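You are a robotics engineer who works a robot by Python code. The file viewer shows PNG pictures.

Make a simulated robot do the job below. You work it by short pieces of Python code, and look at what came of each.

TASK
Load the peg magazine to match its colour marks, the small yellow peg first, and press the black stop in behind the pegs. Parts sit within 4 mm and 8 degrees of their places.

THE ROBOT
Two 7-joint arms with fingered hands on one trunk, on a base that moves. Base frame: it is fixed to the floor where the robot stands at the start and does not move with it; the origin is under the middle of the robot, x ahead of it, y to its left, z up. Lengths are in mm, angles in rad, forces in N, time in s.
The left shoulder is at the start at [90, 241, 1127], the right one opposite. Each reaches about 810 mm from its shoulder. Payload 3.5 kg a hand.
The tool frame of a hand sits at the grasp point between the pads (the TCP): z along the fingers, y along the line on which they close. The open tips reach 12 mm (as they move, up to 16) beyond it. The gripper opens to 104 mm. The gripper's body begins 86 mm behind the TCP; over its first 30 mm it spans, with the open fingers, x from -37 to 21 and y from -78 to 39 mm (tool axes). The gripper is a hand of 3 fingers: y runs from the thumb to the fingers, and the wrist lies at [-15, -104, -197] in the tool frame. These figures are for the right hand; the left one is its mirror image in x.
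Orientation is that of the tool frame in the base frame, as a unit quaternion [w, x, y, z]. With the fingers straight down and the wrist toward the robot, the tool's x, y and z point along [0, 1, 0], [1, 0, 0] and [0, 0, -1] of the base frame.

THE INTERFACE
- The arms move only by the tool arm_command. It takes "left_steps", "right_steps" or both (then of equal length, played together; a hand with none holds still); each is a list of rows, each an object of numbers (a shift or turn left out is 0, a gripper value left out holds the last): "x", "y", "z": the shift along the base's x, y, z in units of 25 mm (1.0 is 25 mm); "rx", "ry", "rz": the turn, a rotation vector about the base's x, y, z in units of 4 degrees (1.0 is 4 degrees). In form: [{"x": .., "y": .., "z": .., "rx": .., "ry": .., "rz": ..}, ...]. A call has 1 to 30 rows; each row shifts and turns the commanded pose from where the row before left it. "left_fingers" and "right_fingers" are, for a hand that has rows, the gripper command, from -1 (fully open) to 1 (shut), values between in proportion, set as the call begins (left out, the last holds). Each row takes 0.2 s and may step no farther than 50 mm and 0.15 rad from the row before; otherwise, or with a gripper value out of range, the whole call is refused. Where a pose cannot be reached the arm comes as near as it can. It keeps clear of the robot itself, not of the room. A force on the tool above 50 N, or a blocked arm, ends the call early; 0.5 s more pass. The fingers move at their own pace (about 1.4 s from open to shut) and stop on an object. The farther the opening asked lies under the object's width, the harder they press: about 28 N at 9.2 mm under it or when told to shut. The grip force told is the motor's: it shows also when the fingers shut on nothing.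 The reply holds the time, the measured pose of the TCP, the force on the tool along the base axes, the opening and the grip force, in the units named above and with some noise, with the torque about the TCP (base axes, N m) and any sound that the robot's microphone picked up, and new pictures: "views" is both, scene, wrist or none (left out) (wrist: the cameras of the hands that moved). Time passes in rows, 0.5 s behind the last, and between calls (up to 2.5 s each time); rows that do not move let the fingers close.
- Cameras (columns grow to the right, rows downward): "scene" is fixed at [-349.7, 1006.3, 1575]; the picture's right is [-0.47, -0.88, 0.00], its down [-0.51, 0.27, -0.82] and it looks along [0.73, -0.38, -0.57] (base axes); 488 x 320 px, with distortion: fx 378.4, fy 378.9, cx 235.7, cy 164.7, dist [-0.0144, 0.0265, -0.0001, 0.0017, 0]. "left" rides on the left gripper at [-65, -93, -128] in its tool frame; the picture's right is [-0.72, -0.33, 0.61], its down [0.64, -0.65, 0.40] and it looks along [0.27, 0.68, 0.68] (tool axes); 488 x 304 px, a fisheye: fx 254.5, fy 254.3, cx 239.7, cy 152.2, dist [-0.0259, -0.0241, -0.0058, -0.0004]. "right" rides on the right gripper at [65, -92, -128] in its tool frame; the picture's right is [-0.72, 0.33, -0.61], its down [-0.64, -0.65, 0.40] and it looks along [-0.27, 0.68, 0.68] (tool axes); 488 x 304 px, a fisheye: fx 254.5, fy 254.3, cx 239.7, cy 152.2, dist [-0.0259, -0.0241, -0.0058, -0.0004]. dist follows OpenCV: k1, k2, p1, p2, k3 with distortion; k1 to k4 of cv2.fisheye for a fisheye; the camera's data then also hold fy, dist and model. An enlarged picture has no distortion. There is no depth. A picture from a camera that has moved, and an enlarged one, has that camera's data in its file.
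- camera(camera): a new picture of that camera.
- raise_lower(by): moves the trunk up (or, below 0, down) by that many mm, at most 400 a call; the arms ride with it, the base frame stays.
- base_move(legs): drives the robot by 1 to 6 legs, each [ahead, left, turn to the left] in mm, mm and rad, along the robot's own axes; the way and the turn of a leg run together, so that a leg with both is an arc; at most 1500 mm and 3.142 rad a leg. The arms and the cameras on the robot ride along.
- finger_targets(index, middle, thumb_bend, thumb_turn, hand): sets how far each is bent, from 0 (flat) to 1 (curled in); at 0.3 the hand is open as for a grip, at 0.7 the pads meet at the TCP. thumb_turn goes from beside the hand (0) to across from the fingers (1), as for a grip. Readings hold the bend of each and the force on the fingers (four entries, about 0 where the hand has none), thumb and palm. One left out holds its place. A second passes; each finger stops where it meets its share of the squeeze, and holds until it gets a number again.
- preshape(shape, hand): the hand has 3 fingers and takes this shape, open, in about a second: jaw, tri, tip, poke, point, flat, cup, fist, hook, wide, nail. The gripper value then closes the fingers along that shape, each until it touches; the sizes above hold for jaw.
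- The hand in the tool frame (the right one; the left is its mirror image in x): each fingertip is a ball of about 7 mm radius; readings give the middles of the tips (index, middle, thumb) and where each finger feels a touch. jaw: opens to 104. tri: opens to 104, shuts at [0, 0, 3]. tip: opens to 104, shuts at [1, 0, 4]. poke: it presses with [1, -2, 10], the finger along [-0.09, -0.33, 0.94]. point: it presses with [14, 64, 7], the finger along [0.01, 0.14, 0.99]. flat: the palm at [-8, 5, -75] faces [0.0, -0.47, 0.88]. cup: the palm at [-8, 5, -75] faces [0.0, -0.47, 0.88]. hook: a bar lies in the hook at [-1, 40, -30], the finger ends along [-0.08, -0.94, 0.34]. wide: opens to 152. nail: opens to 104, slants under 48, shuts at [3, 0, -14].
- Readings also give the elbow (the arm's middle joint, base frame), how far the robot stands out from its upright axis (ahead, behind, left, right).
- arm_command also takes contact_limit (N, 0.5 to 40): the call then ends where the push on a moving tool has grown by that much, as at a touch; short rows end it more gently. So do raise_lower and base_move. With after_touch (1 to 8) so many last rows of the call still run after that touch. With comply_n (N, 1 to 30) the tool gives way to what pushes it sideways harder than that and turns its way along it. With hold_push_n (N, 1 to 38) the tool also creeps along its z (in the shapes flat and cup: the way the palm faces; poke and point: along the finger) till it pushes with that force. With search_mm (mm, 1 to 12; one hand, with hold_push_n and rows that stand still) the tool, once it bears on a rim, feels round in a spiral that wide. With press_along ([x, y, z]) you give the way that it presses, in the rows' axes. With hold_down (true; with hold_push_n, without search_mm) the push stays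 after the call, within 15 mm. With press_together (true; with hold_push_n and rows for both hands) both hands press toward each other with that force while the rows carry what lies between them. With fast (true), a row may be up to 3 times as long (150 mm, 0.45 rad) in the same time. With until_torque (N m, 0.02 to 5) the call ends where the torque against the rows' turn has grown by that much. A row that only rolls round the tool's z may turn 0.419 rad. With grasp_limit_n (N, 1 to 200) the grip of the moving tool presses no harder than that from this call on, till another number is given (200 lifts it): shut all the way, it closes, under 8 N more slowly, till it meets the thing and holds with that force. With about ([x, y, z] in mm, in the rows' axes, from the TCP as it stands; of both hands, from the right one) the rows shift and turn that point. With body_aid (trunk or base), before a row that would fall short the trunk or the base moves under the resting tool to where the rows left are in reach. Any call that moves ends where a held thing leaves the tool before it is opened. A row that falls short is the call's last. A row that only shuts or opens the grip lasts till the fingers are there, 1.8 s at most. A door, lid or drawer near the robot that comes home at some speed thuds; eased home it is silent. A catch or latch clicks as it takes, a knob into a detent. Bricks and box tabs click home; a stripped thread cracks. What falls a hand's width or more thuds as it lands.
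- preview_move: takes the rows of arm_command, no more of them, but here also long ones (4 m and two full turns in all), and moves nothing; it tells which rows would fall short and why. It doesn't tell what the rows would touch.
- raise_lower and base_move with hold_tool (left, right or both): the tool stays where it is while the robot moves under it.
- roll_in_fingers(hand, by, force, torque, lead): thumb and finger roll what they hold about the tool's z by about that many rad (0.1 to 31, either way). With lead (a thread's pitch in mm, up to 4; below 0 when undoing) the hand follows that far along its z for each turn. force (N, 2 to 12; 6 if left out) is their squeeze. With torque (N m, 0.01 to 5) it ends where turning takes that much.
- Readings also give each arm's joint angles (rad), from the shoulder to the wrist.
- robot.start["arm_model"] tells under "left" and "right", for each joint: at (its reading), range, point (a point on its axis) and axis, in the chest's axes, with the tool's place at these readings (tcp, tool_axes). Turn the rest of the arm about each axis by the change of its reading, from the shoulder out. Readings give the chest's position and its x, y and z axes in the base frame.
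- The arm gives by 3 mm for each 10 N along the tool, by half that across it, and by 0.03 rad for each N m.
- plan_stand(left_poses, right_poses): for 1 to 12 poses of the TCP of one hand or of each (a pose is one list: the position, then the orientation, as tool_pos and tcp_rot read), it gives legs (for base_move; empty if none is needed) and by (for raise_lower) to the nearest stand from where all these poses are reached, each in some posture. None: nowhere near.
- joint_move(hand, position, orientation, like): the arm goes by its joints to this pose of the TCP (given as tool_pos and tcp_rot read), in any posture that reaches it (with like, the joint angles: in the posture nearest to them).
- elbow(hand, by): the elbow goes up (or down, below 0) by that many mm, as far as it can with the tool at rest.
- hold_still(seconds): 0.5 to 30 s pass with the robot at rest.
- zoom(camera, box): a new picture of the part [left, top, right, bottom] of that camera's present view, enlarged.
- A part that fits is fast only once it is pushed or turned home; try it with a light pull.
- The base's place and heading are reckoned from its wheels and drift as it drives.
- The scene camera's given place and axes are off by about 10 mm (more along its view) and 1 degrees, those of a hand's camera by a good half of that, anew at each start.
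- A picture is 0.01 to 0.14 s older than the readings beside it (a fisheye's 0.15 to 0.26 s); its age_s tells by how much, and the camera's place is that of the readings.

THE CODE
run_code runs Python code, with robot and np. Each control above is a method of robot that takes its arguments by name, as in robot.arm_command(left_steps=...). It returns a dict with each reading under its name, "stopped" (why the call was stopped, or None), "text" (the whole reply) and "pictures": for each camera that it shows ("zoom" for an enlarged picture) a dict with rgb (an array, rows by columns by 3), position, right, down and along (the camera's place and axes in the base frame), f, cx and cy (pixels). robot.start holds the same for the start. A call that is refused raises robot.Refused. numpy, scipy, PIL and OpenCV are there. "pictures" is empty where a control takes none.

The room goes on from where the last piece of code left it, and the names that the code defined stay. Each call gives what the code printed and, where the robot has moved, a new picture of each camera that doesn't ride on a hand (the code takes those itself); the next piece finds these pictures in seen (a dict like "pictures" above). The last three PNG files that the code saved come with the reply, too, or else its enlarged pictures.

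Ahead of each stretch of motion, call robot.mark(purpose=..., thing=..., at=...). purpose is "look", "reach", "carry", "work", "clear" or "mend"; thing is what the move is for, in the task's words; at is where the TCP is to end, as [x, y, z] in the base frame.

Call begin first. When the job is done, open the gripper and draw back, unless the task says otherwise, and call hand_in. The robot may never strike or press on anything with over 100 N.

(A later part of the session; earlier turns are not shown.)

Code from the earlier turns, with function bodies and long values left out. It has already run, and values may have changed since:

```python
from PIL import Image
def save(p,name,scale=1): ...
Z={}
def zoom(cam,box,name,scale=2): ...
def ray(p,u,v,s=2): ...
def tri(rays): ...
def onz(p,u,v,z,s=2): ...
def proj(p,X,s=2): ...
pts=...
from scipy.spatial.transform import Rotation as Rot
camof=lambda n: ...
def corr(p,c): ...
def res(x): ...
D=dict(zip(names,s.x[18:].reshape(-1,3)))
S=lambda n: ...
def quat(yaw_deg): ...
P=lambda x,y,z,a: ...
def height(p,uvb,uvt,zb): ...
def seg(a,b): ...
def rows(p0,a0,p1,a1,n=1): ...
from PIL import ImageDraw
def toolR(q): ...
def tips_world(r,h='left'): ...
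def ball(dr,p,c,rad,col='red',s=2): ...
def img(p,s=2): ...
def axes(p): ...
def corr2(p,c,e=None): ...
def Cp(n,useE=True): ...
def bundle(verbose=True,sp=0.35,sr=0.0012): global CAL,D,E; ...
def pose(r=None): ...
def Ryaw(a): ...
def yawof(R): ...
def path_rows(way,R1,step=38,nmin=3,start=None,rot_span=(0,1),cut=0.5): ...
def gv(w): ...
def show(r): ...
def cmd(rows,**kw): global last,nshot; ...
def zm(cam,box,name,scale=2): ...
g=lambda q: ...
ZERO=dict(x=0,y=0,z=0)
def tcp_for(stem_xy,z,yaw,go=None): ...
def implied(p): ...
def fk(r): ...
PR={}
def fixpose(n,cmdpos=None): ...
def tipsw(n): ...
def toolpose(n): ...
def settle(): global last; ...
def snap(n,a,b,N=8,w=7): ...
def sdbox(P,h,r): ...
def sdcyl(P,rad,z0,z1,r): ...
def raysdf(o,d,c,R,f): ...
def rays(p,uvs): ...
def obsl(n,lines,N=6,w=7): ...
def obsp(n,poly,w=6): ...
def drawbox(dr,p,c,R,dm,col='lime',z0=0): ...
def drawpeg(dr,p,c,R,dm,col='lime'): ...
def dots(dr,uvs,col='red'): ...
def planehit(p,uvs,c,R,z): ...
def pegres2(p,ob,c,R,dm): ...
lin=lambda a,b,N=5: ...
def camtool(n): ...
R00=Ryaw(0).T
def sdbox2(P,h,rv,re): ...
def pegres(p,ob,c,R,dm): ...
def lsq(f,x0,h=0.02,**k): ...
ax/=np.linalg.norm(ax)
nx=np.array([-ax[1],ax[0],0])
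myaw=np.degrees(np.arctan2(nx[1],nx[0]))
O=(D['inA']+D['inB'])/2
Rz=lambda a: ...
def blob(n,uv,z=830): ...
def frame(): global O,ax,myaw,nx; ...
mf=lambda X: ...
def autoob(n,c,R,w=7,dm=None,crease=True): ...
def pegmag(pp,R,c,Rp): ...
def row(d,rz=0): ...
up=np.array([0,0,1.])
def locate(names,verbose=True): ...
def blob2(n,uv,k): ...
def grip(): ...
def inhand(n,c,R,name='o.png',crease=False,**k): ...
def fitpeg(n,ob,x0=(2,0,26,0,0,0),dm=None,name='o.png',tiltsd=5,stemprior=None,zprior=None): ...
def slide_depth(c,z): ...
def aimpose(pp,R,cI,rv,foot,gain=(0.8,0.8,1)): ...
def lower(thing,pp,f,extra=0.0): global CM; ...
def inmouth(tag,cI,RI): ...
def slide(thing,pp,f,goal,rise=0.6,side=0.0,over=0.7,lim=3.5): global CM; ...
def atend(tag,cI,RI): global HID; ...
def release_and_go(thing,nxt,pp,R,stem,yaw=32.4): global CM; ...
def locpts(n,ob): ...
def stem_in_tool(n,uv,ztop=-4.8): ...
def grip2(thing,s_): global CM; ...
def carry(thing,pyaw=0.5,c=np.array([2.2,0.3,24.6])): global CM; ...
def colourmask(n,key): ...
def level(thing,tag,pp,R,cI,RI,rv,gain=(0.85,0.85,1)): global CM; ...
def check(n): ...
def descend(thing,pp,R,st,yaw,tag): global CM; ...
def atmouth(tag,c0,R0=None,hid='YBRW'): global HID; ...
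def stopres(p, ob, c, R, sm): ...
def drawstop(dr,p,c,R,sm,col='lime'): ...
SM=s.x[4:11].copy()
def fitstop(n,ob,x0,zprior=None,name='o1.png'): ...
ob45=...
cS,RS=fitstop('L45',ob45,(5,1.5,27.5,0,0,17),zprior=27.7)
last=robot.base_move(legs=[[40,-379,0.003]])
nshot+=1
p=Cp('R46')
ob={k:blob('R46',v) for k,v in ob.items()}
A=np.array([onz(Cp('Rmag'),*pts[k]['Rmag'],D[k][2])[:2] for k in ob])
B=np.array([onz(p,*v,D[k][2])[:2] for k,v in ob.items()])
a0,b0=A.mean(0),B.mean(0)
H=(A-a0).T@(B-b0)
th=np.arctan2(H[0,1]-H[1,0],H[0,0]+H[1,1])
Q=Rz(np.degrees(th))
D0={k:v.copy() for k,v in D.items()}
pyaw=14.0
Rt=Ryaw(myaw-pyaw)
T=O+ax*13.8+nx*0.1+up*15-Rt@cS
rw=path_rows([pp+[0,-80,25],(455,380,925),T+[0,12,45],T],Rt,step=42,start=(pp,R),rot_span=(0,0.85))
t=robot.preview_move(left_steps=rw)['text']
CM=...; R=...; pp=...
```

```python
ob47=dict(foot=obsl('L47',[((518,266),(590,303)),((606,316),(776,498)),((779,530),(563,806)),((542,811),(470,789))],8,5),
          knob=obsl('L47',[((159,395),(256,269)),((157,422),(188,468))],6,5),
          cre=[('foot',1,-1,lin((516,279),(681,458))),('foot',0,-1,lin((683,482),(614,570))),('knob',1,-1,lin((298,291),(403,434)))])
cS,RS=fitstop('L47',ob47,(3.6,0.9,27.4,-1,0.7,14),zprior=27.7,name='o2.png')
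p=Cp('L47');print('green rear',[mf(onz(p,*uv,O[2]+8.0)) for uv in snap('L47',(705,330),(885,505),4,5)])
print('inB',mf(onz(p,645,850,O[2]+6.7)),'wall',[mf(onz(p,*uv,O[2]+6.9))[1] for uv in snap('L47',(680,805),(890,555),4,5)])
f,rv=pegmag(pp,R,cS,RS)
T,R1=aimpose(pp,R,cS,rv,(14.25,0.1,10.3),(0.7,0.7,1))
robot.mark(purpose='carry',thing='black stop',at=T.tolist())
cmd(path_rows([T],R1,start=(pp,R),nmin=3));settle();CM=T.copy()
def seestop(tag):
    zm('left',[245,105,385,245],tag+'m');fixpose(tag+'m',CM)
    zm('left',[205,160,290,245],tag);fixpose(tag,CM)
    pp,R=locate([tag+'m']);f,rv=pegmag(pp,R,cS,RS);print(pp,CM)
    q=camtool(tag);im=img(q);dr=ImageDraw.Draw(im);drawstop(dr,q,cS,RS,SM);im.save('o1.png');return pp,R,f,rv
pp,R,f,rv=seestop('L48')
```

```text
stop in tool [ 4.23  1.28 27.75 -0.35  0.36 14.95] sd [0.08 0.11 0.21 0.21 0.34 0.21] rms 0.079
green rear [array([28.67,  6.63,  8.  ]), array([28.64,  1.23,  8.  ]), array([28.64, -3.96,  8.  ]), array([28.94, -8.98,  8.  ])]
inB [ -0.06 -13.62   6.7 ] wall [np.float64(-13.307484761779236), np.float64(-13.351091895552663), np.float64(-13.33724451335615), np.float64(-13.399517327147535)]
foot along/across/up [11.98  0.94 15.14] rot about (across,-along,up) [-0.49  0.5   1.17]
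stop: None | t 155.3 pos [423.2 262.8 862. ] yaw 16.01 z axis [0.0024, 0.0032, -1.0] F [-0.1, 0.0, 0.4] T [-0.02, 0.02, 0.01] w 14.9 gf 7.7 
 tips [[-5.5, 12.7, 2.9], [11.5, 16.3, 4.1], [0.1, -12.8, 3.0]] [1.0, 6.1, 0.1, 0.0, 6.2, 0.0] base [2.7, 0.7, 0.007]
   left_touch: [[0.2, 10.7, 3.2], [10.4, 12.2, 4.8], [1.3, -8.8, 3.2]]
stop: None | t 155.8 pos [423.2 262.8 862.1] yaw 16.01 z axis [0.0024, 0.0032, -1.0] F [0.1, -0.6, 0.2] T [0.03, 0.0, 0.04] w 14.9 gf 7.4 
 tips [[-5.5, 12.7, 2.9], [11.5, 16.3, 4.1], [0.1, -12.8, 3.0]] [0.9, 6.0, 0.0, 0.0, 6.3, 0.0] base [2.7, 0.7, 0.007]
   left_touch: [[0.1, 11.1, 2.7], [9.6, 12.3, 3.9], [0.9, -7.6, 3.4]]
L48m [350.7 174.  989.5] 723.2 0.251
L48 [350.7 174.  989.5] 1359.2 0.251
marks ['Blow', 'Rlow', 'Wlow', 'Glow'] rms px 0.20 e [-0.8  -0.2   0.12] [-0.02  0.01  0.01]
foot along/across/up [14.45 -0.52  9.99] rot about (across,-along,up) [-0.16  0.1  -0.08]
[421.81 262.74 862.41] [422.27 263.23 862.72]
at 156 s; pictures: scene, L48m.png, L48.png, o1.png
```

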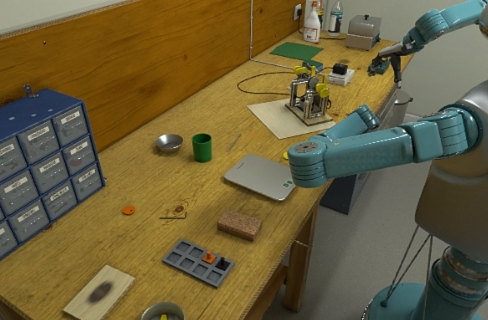

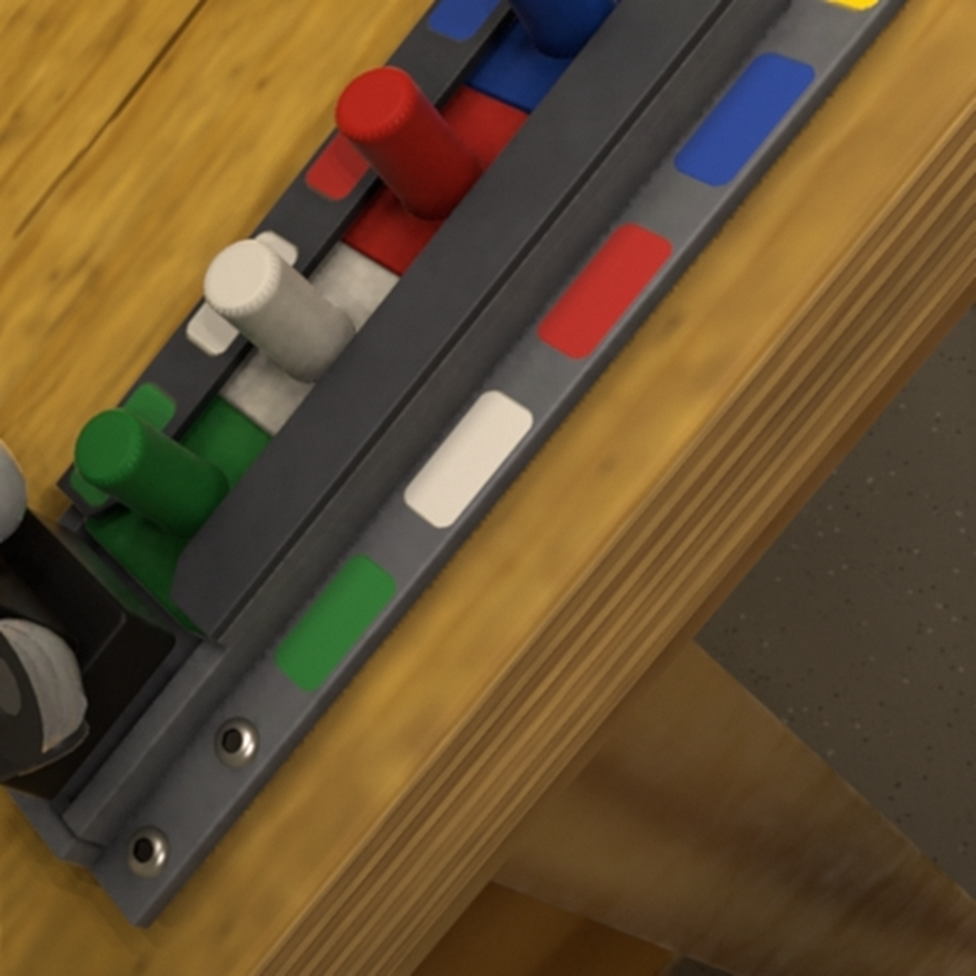

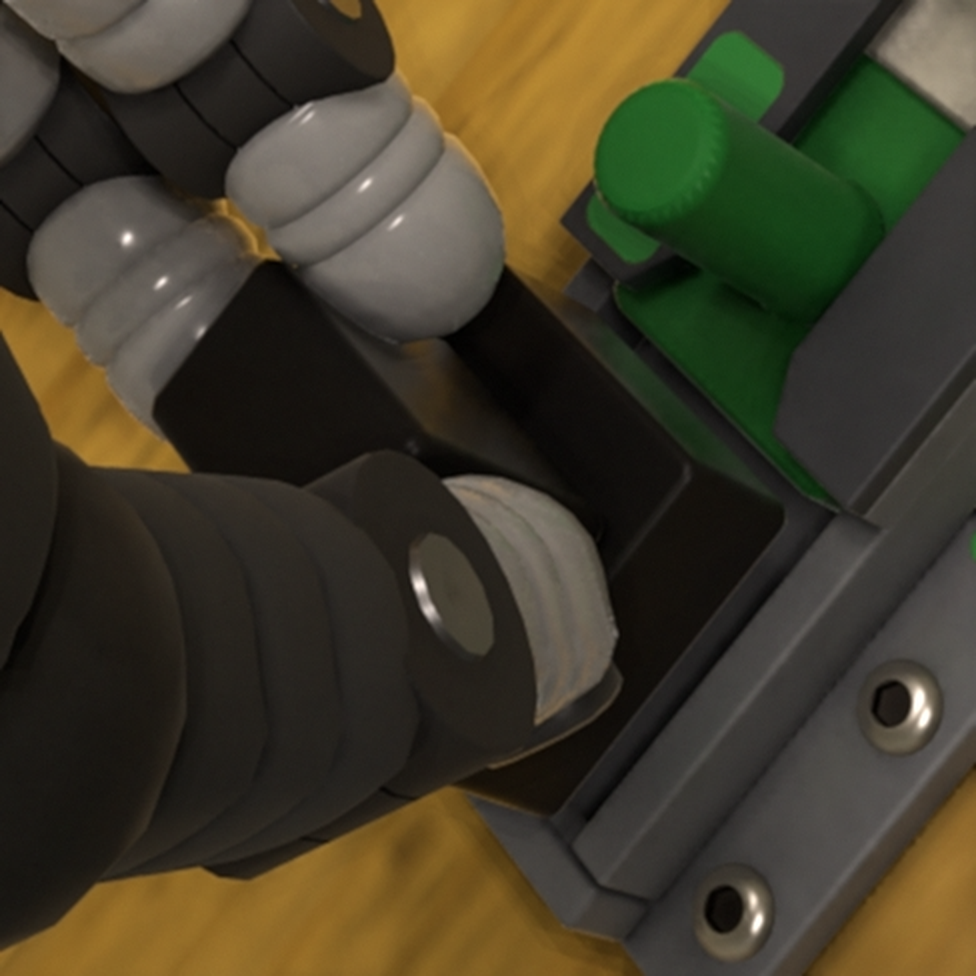

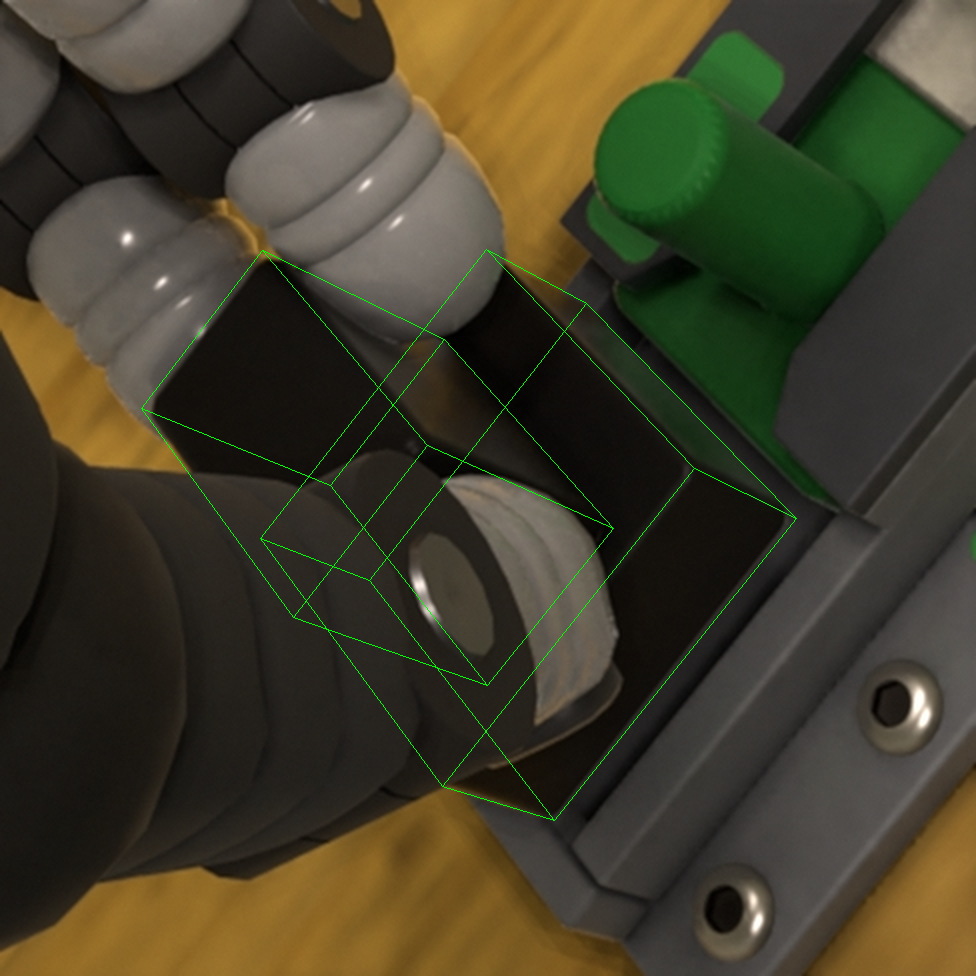

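```python
d=ax*(-0.2)+nx*0.6
rw=[row(d*0.7-up*0.6),row(d*0.3-up*0.9)]+[row(-up*x) for x in(1.2,1.2,1.3,1.4,1.4,1.2,1.0)]
CM=pp+d-up*10.2
robot.mark(purpose='carry',thing='black stop',at=CM.tolist())
cmd(rw,contact_limit=3);settle();print(last['left_mean force']);CM=None
pp,R,f,rv=seestop('L49')
```

```text
stop: stopped in row 7 (left hand): the force on the tool changed by as much as was asked; the commanded pose now lies on the row's line, as far along as the tool got | t 157.8 pos [422.6 263.5 856.9] yaw 16.01 z axis [0.0024, 0.0032, -1.0] F [-0.2, -0.8, 0.6] T [-0.01, -0.03, 0.01] w 14.5 gf 6.6 
 tips [[-5.9, 12.3, 2.2], [11.4, 16.2, 4.7], [0.2, -14.6, 2.7]] [1.0, 6.3, 0.0, 0.0, 6.6, 0.0] base [2.8, 0.7, 0.007]
   left_touch: [[0.3, 11.2, 3.1], [10.3, 12.7, 4.1], [1.4, -8.3, 2.2]]
stop: None | t 158.3 pos [423.4 263.  857.5] yaw 15.85 z axis [0.0024, 0.0032, -1.0] F [-0.4, -0.6, 0.5] T [-0.02, 0.03, -0.01] w 14.4 gf 7.3 
 tips [[-5.9, 12.3, 2.2], [11.4, 16.2, 4.7], [0.2, -14.6, 2.7]] [1.1, 5.9, 0.1, 0.0, 7.2, 0.1] base [2.7, 0.7, 0.007]
   left_touch: [[-0.1, 11.3, 2.8], [10.3, 12.1, 3.9], [1.1, -7.9, 3.0]]
[-0.51, -0.35, 0.34]
L49m [351.4 175.  985.6] 723.2 0.235
L49 [351.4 175.  985.6] 1359.2 0.235
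marks ['Blow', 'Rlow', 'Wlow', 'Glow'] rms px 0.30 e [-0.76  0.13 -0.58] [-0.02  0.02  0.07]
foot along/across/up [14.16  0.32  4.74] rot about (across,-along,up) [-0.18  0.2  -0.14]
[422.42 263.45 857.17] None
at 158 s; pictures: scene, L49m.png, L49.png, o1.png
```

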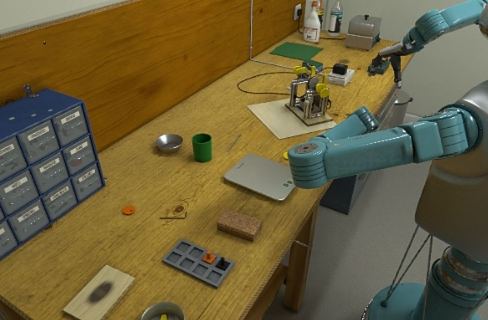

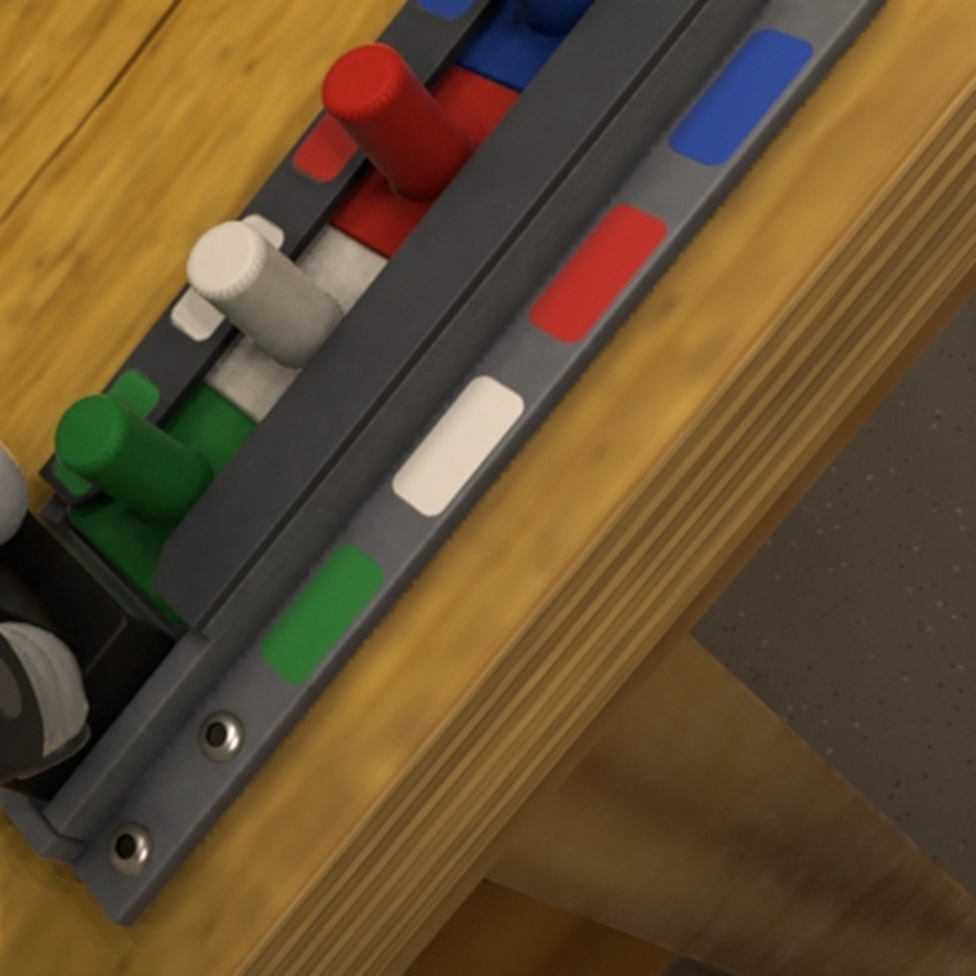

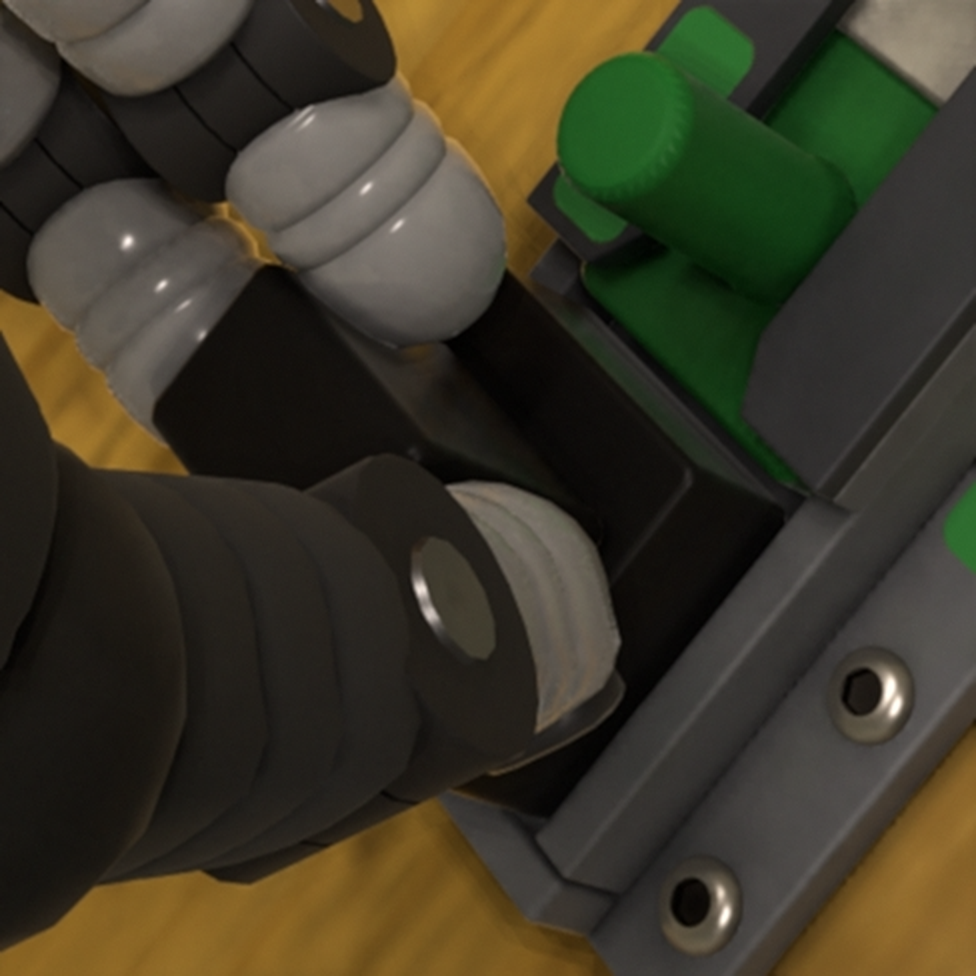

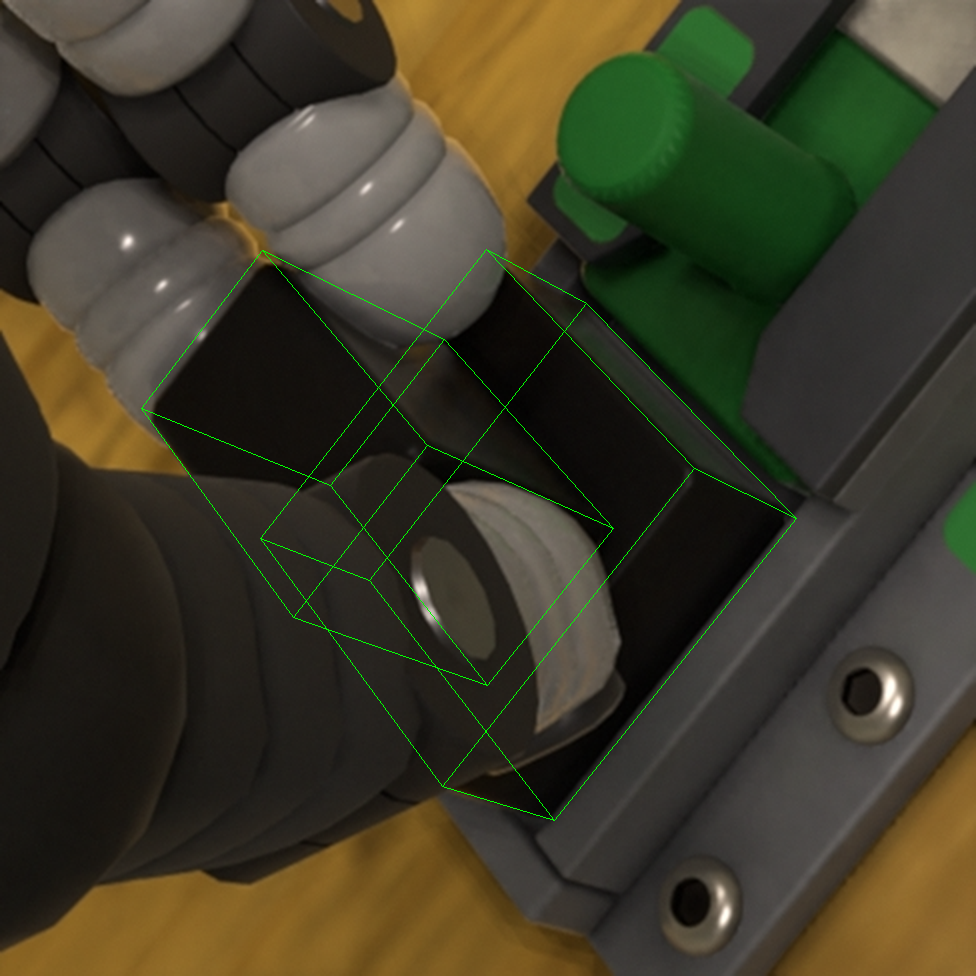

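```python
robot.mark(purpose='work',thing='black stop',at=(pp-up*4.7).tolist())
cmd([ZERO]*10,left_fingers=1,grasp_limit_n=20,hold_push_n=15);print(last['text'][:900])
CM=None
pp,R,f,rv=seestop('L50')
```

```text
stop: None | t 160.4 pos [422.7 262.2 850.3] yaw 15.85 z axis [0.008, 0.004, -1.0] F [-5.5, -1.6, 14.8] T [0.03, -0.01, 0.05] w 13.6 gf 20.0 
 tips [[-5.7, 6.8, 1.7], [10.8, 16.2, 3.5], [0.5, -12.4, 1.3]] [4.7, 14.6, 0.1, 0.0, 21.0, 0.1] base [2.7, 0.7, 0.007]
   left_touch: [[-0.4, 5.6, 1.9], [10.0, 13.0, 3.0], [0.7, -8.3, 2.8]]
t: 160.4
left_tool_pos: [422.7, 262.2, 850.3]
left_tcp_rot: [0.002, 0.603, 0.798, 0.004]
left_contact_force: [-5.5, -1.6, 14.8]
left_mean force: [-4.53, -1.51, 12.53]
left_ft_torque: [0.03, -0.01, 0.05]
left_grip_width: 13.6
left_grip_force: 20.0
left_shape: jaw
left_bend: [0.71, 0.64, 0.66, 1.0]
left_finger forces: [4.7, 14.6, 0.1, 0.0, 21.0, 0.1]
left_fingertips: [[-5.7, 6.8, 1.7], [10.8, 16.2, 3.5], [0.5, -12.4, 1.3]]
left_touch: [[-0.4, 5.6, 1.9], [10.0, 13.0, 3.0], [0.7, -8.3, 2.8]]
left_joint angles: [1.157, 1.15, -1.281, 2.487, 0.555, -1.587, 1.552]
left_elbow: [211.0, 505.4, 1047.9]
right_tool_pos: [474.5, 8.8, 1073.3]
right_tcp_rot: [0.0, 0.705, 0.709, 0.0]
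right_contact_force: [-0.5, 0.0, 0.3]
right_mean force: [0.17, 0.01, 0.01]
right_ft_torque: [-0.02, 0.03, 0.0]
right_grip_width: 103.4
right_grip_force: 0.0
right_shape: jaw
right_bend: [0.3, 0.3, 0.3, 0.97]
right_finger forc
L50m [349.9 174.6 978.9] 723.2 0.244
L50 [349.9 174.6 978.9] 1359.2 0.244
marks ['Rlow', 'Wlow', 'Glow'] rms px 0.24 e [-0.72  0.1  -0.2 ] [-0.01  0.02  0.03]
foot along/across/up [14.58 -0.18 -1.48] rot about (across,-along,up) [-0.35 -0.21 -0.27]
[421.98 262.8  850.94] None
at 160 s; pictures: scene, L50m.png, L50.png, o1.png
```

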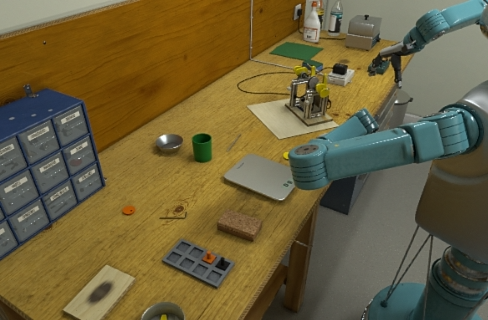

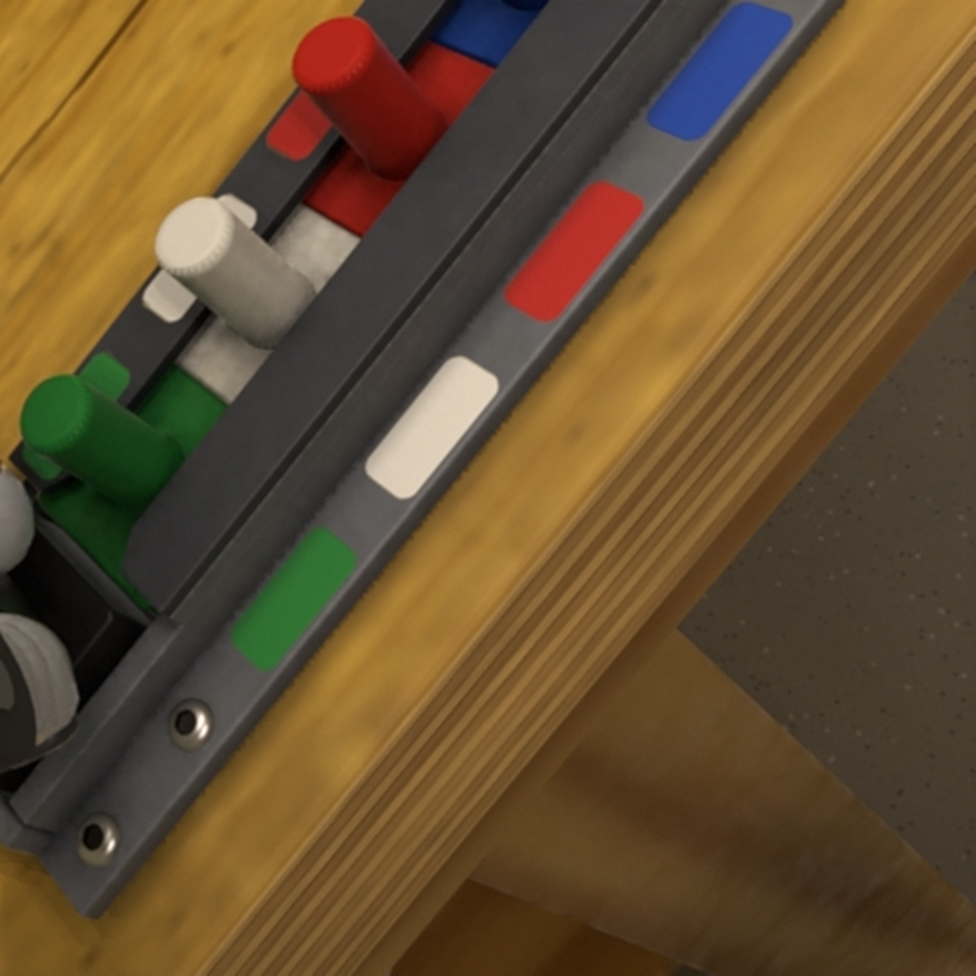

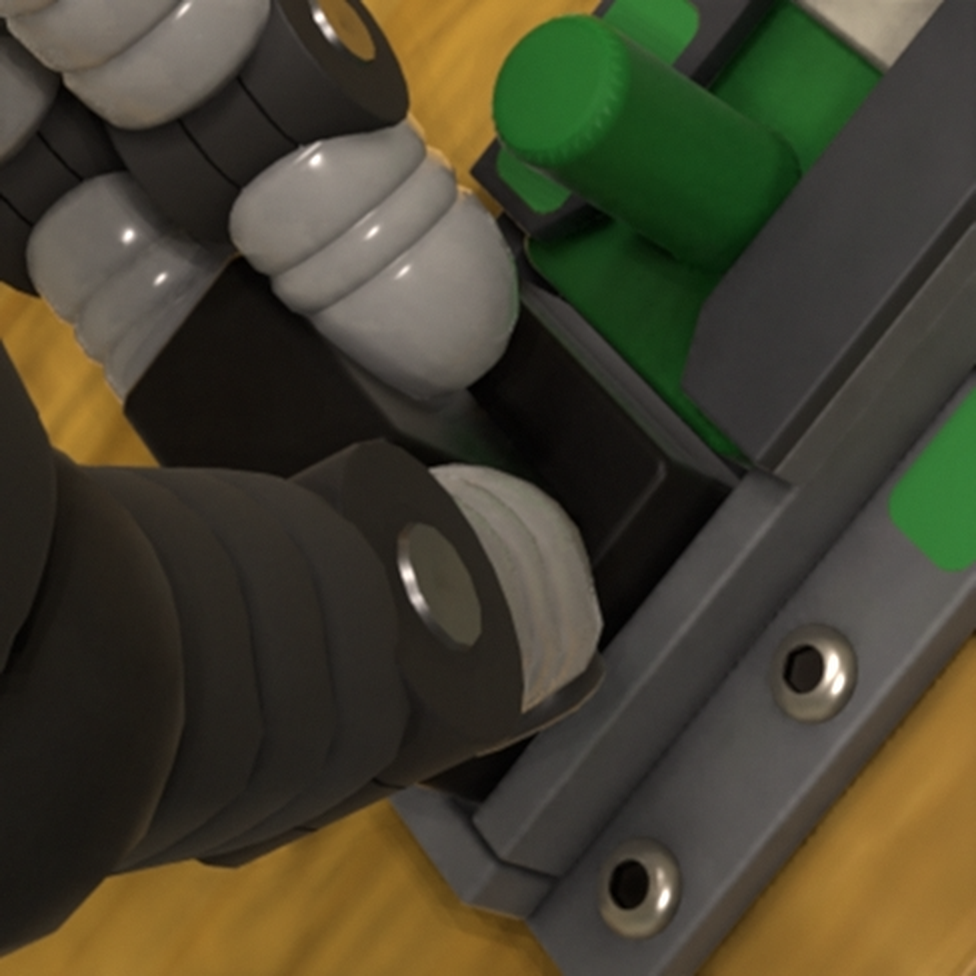

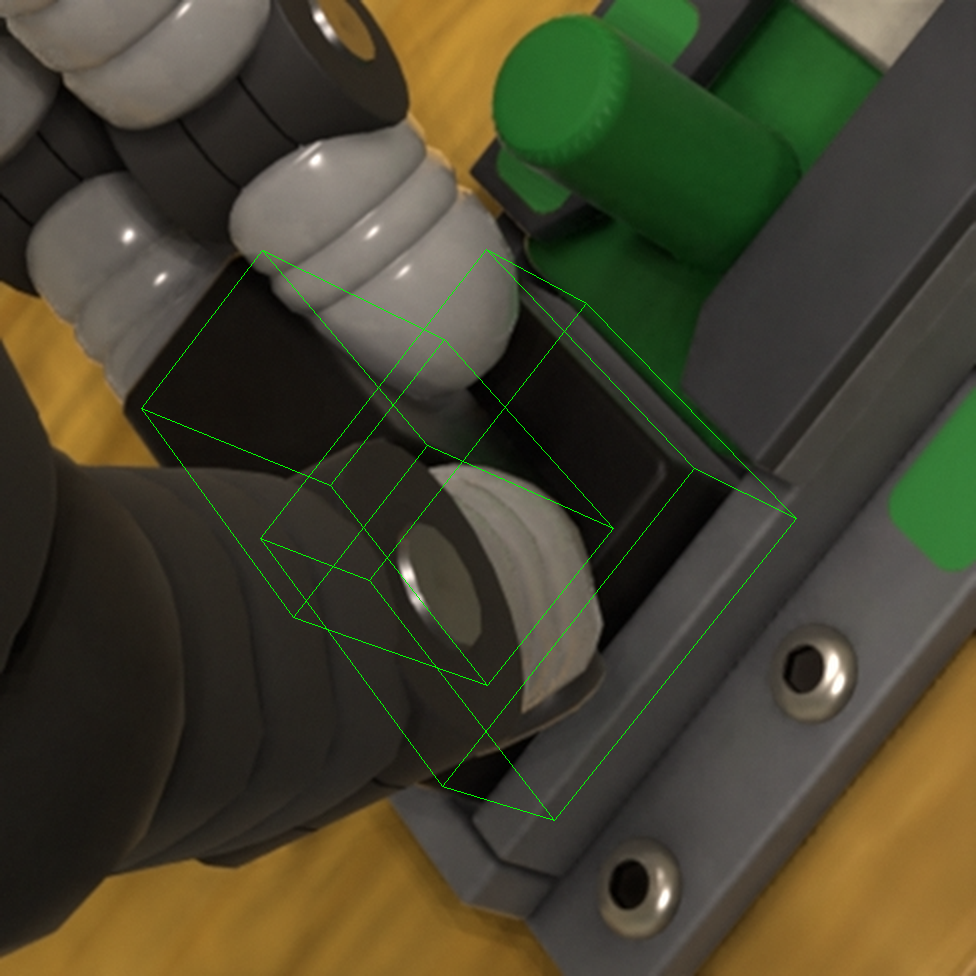

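```python
print([l for l in last['text'].split('\n') if not l.startswith(('left_','right_'))])
I=Z['L50']['rgb'].astype(float);Image.fromarray((255*(np.clip(I/110,0,1))**0.7).astype(np.uint8)).resize((976,976),Image.LANCZOS).save('b.png')
ob50=dict(foot=obsl('L50',[((428,785),(468,797))],4,5),
          knob=obsl('L50',[((130,395),(228,264)),((129,417),(158,460))],6,5),
          cre=[('foot',1,-1,lin((528,313),(655,452))),('foot',0,-1,lin((659,478),(602,552)))])
Mx=np.array([nx,-ax,[0,0,1]]).T
def fitmag(obs,x0=(14.2,0,0,0,0,0),acr=0.4):
    P=lambda x:(O+ax*x[0]+nx*x[1]+up*x[2],Mx@Rot.from_rotvec(np.radians(x[3:6])).as_matrix())
    def f(x): return np.concatenate([stopres(p,ob,*P(x),SM)/0.1 for p,ob in obs]+[[(x[0]-14.2)/0.7,(x[1]-0.1)/acr,x[3]/3,x[4]/3,x[5]/2]])
    s=lsq(f,x0);print('stop along/across/up, rot',s.x,'sd',np.sqrt(np.diag(np.linalg.inv(s.jac.T@s.jac))),np.sqrt(np.mean(s.fun**2)));return P(s.x)
c_,R_=fitmag([(Cp('L50'),ob50)])
p=Cp('L50');im=Image.open('b.png');dr=ImageDraw.Draw(im);drawstop(dr,p,c_,R_,SM);dots(dr,ob50['foot']+ob50['knob']+[u for e in ob50['cre'] for u in e[3]]);im.save('o1.png')
```

```text
['t: 160.4', "left joints allow a turn about the tool's z of: [4.538, -1.222]", 'trunk travel left (down, up): [-226.0, 528.0]', 'robot x, y, heading: [2.7, 0.7, 0.007]', 'stands out: [548.0, 240.0, 568.0, 342.0]', 'chest position: [71.2, 1.9, 1131.9]', 'chest axes: [[0.9812, 0.0081, -0.193], [-0.0081, 1.0, 0.0006], [0.193, 0.001, 0.9812]]', 'heard: snap']
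stop along/across/up, rot [14.1  -0.27  0.71 -0.5   0.02 -0.28] sd [0.27 0.4  0.31 0.71 0.96 0.75] 0.3486681340737741
at 160 s; pictures: b.png, o1.png
```

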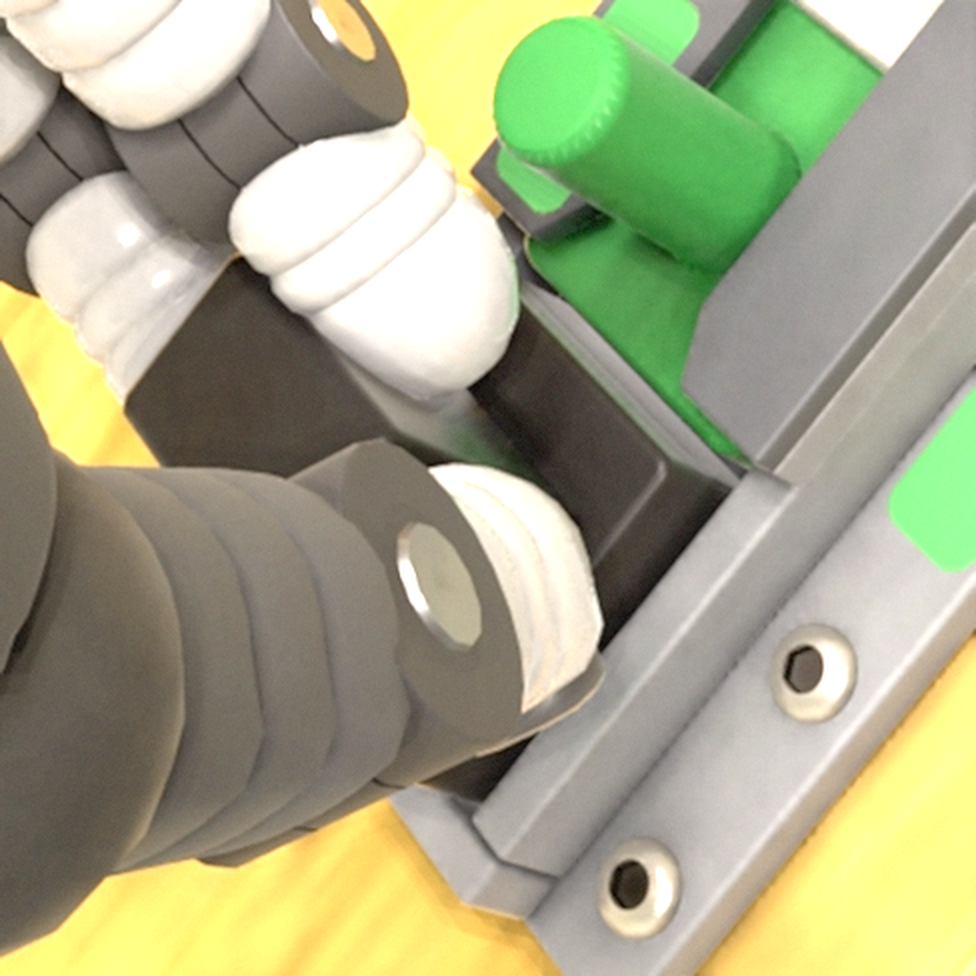

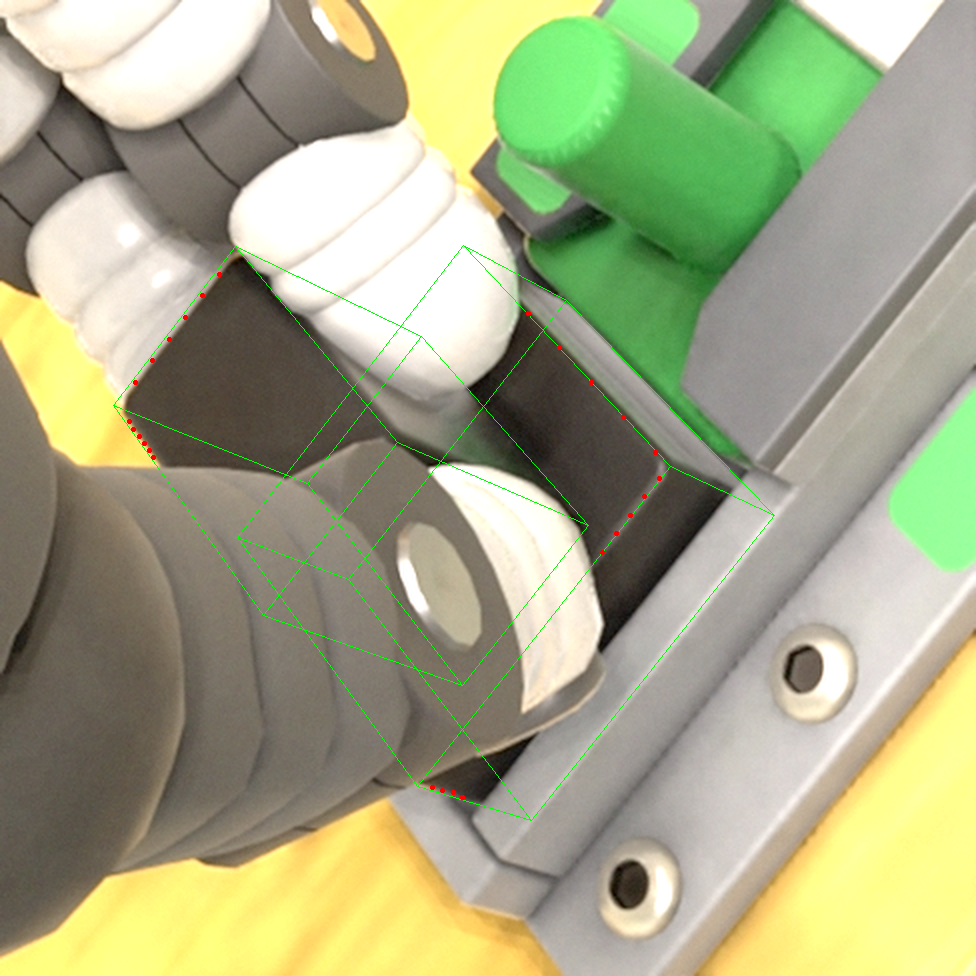

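```python
T=np.array([480,340,985.])
rw1=[row(up*2+nx*0.3),row(up*2+nx*0.3)]
rw2=[ZERO,row(up*6),row(up*14),row(up*18+nx*4)]
p1=pp+up*38+nx*4
rw3=path_rows([p1+[12,6,40],T],Ryaw(16),step=36,start=(p1,R))
t=robot.preview_move(left_steps=rw1+rw2+rw3)['text'];print(t)
if t.startswith('every row is in reach'):
    robot.mark(purpose='clear',thing='black stop',at=T.tolist())
    cmd(rw1);print([l for l in last['text'].split('\n') if 'heard' in l])
    cmd(rw2+rw3,left_fingers=gv(50));print([l for l in last['text'].split('\n') if 'heard' in l]);settle()
    save(robot.camera(camera='left')['pictures']['left'],'l.png',2)
    zm('right',[0,120,90,200],'R51')
    zm('scene',[305,138,355,180],'S51')
```

```text
every row is in reach
left fingertips at the last pose, as now bent (base frame): [[490.0, 337.0, 980.0], [494.0, 356.0, 979.0], [470.0, 337.0, 980.0]]
stop: None | t 161.0 pos [422.5 262.2 850.7] yaw 16.01 z axis [0.0052, 0.0036, -1.0] F [-3.6, -2.8, 7.8] T [0.01, 0.01, -0.03] w 13.5 gf 20.1 
 tips [[-5.7, 6.8, 1.7], [10.9, 17.5, 2.6], [0.5, -12.4, 1.3]] [5.2, 13.9, 0.0, 0.0, 19.2, 0.0] base [2.7, 0.7, 0.007]
   left_touch: [[-0.3, 5.3, 1.8], [10.1, 12.6, 2.8], [0.7, -8.7, 3.7]]
[]
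stop: None | t 166.1 pos [481.6 340.9 981.6] yaw 15.69 z axis [-0.0068, -0.0024, -1.0] F [0.0, -0.3, 0.6] T [0.0, 0.01, 0.02] w 50.4 gf 0.1 
 tips [[-5.6, 31.9, 4.5], [11.6, 32.9, 3.8], [-0.6, -33.3, 2.7]] [0.0, 0.0, 0.0, 0.1, 0.1, 0.0] base [2.7, 0.7, 0.007]
[]
stop: None | t 166.6 pos [481.6 341.  981.6] yaw 15.69 z axis [-0.0068, -0.0024, -1.0] F [-0.3, 0.4, -0.2] T [0.02, 0.02, 0.02] w 50.4 gf 0.1 
 tips [[-5.6, 31.9, 4.5], [11.6, 32.9, 3.8], [-0.6, -33.3, 2.7]] [0.0, 0.0, 0.1, 0.1, 0.0, 0.1] base [2.7, 0.7, 0.007]
R51 [ 381.    75.5 1202.3] 526.4 0.191
S51 [-349.7 1006.3 1575. ] 2892.8 0.083
at 167 s; pictures: scene, l.png, R51.png, S51.png
```

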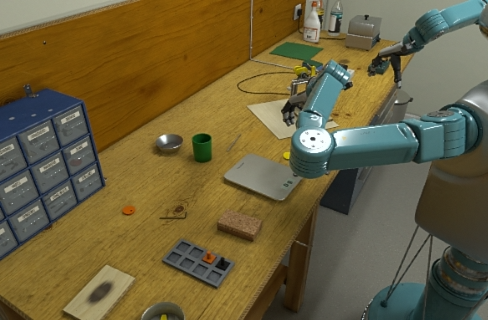

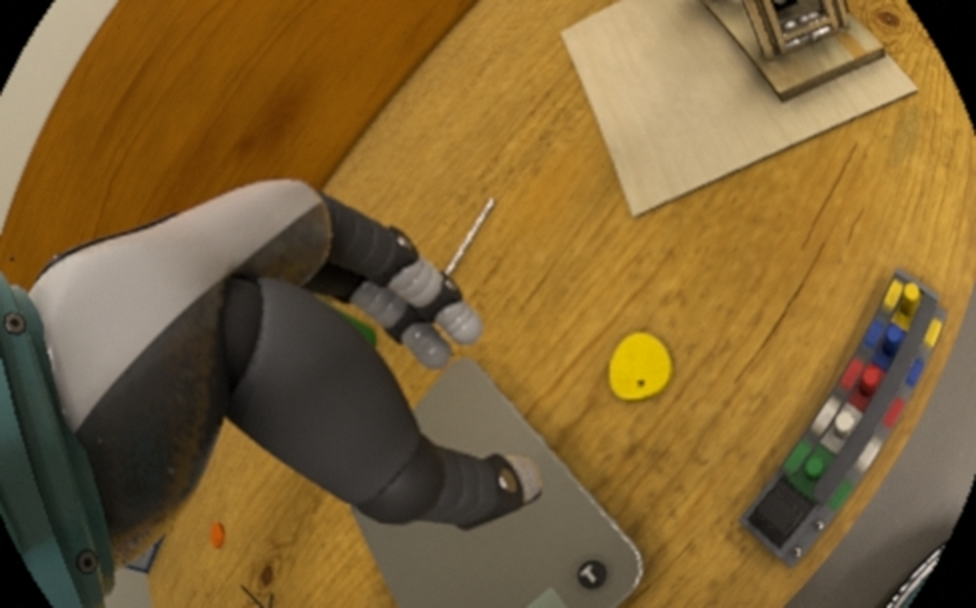

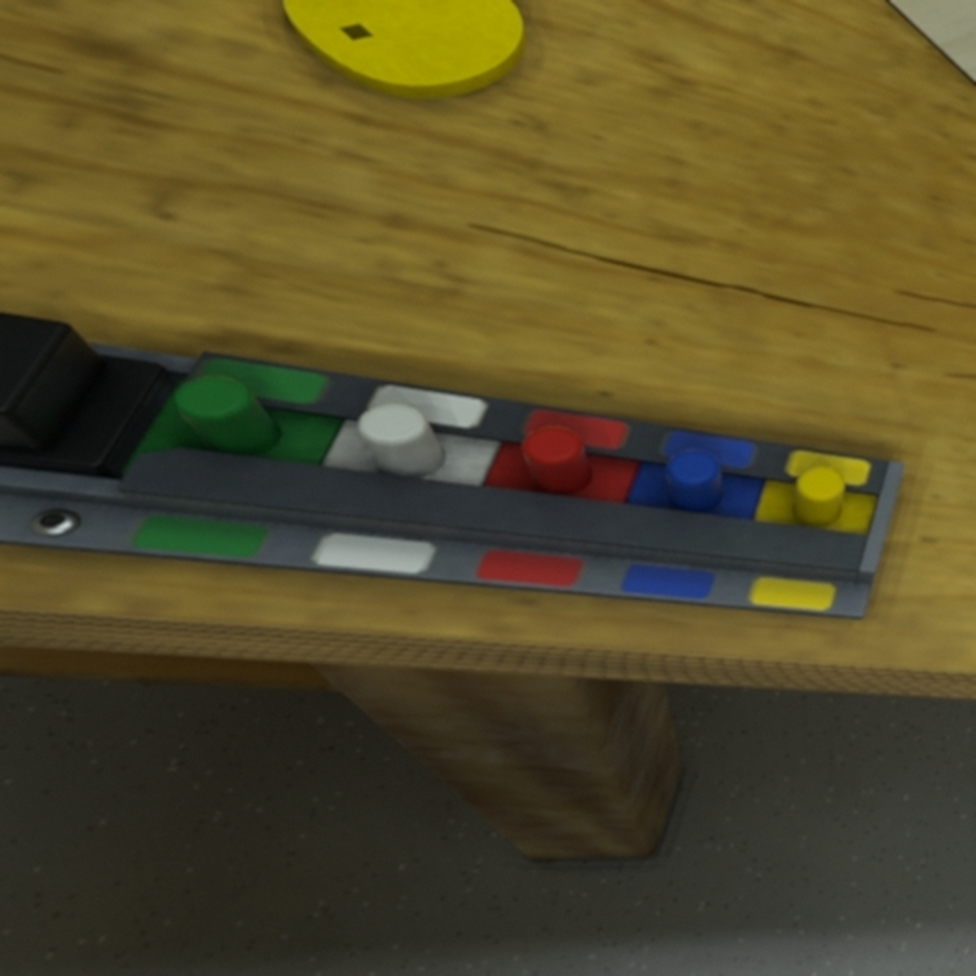

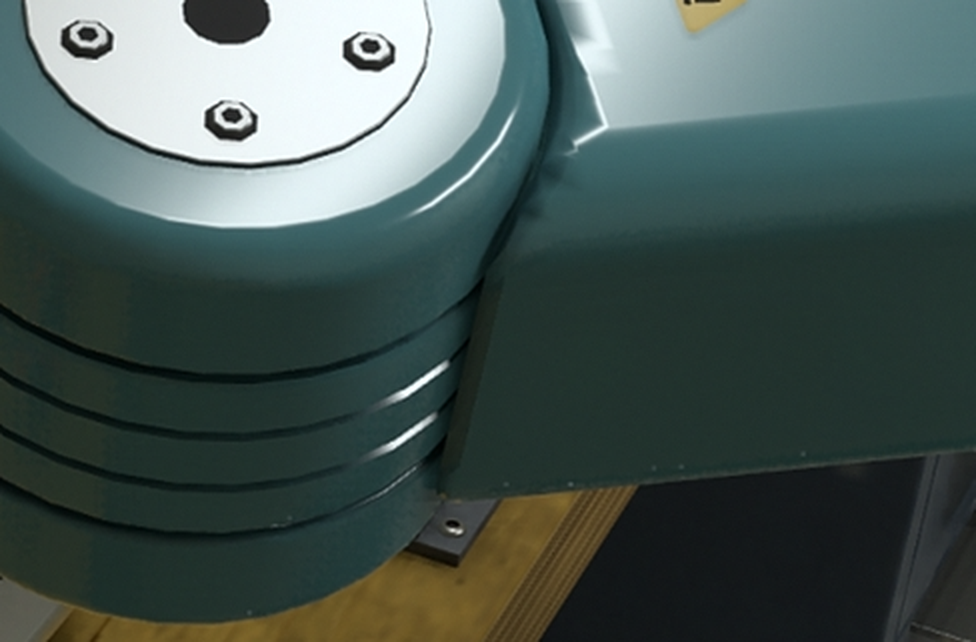

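```python
zm('left',[365,215,430,285],'L52');fixpose('L52')
zm('right',[0,125,35,175],'R52')
zm('left',[365,130,480,290],'L52w');fixpose('L52w')
for n in('L52','R52'):
    I=Z[n]['rgb'].astype(float);Image.fromarray((255*(np.clip(I/170,0,1))**0.65).astype(np.uint8)).resize((976,976),Image.LANCZOS).save(n+'.png')
```

```text
L52 [ 411.   252.8 1110.8] 796.1 0.252
R52 [ 381.    75.5 1202.3] 1033.4 0.191
L52w [ 411.   252.8 1110.8] 213.1 0.252
at 167 s; pictures: L52w.png, L52.png, R52.png
```

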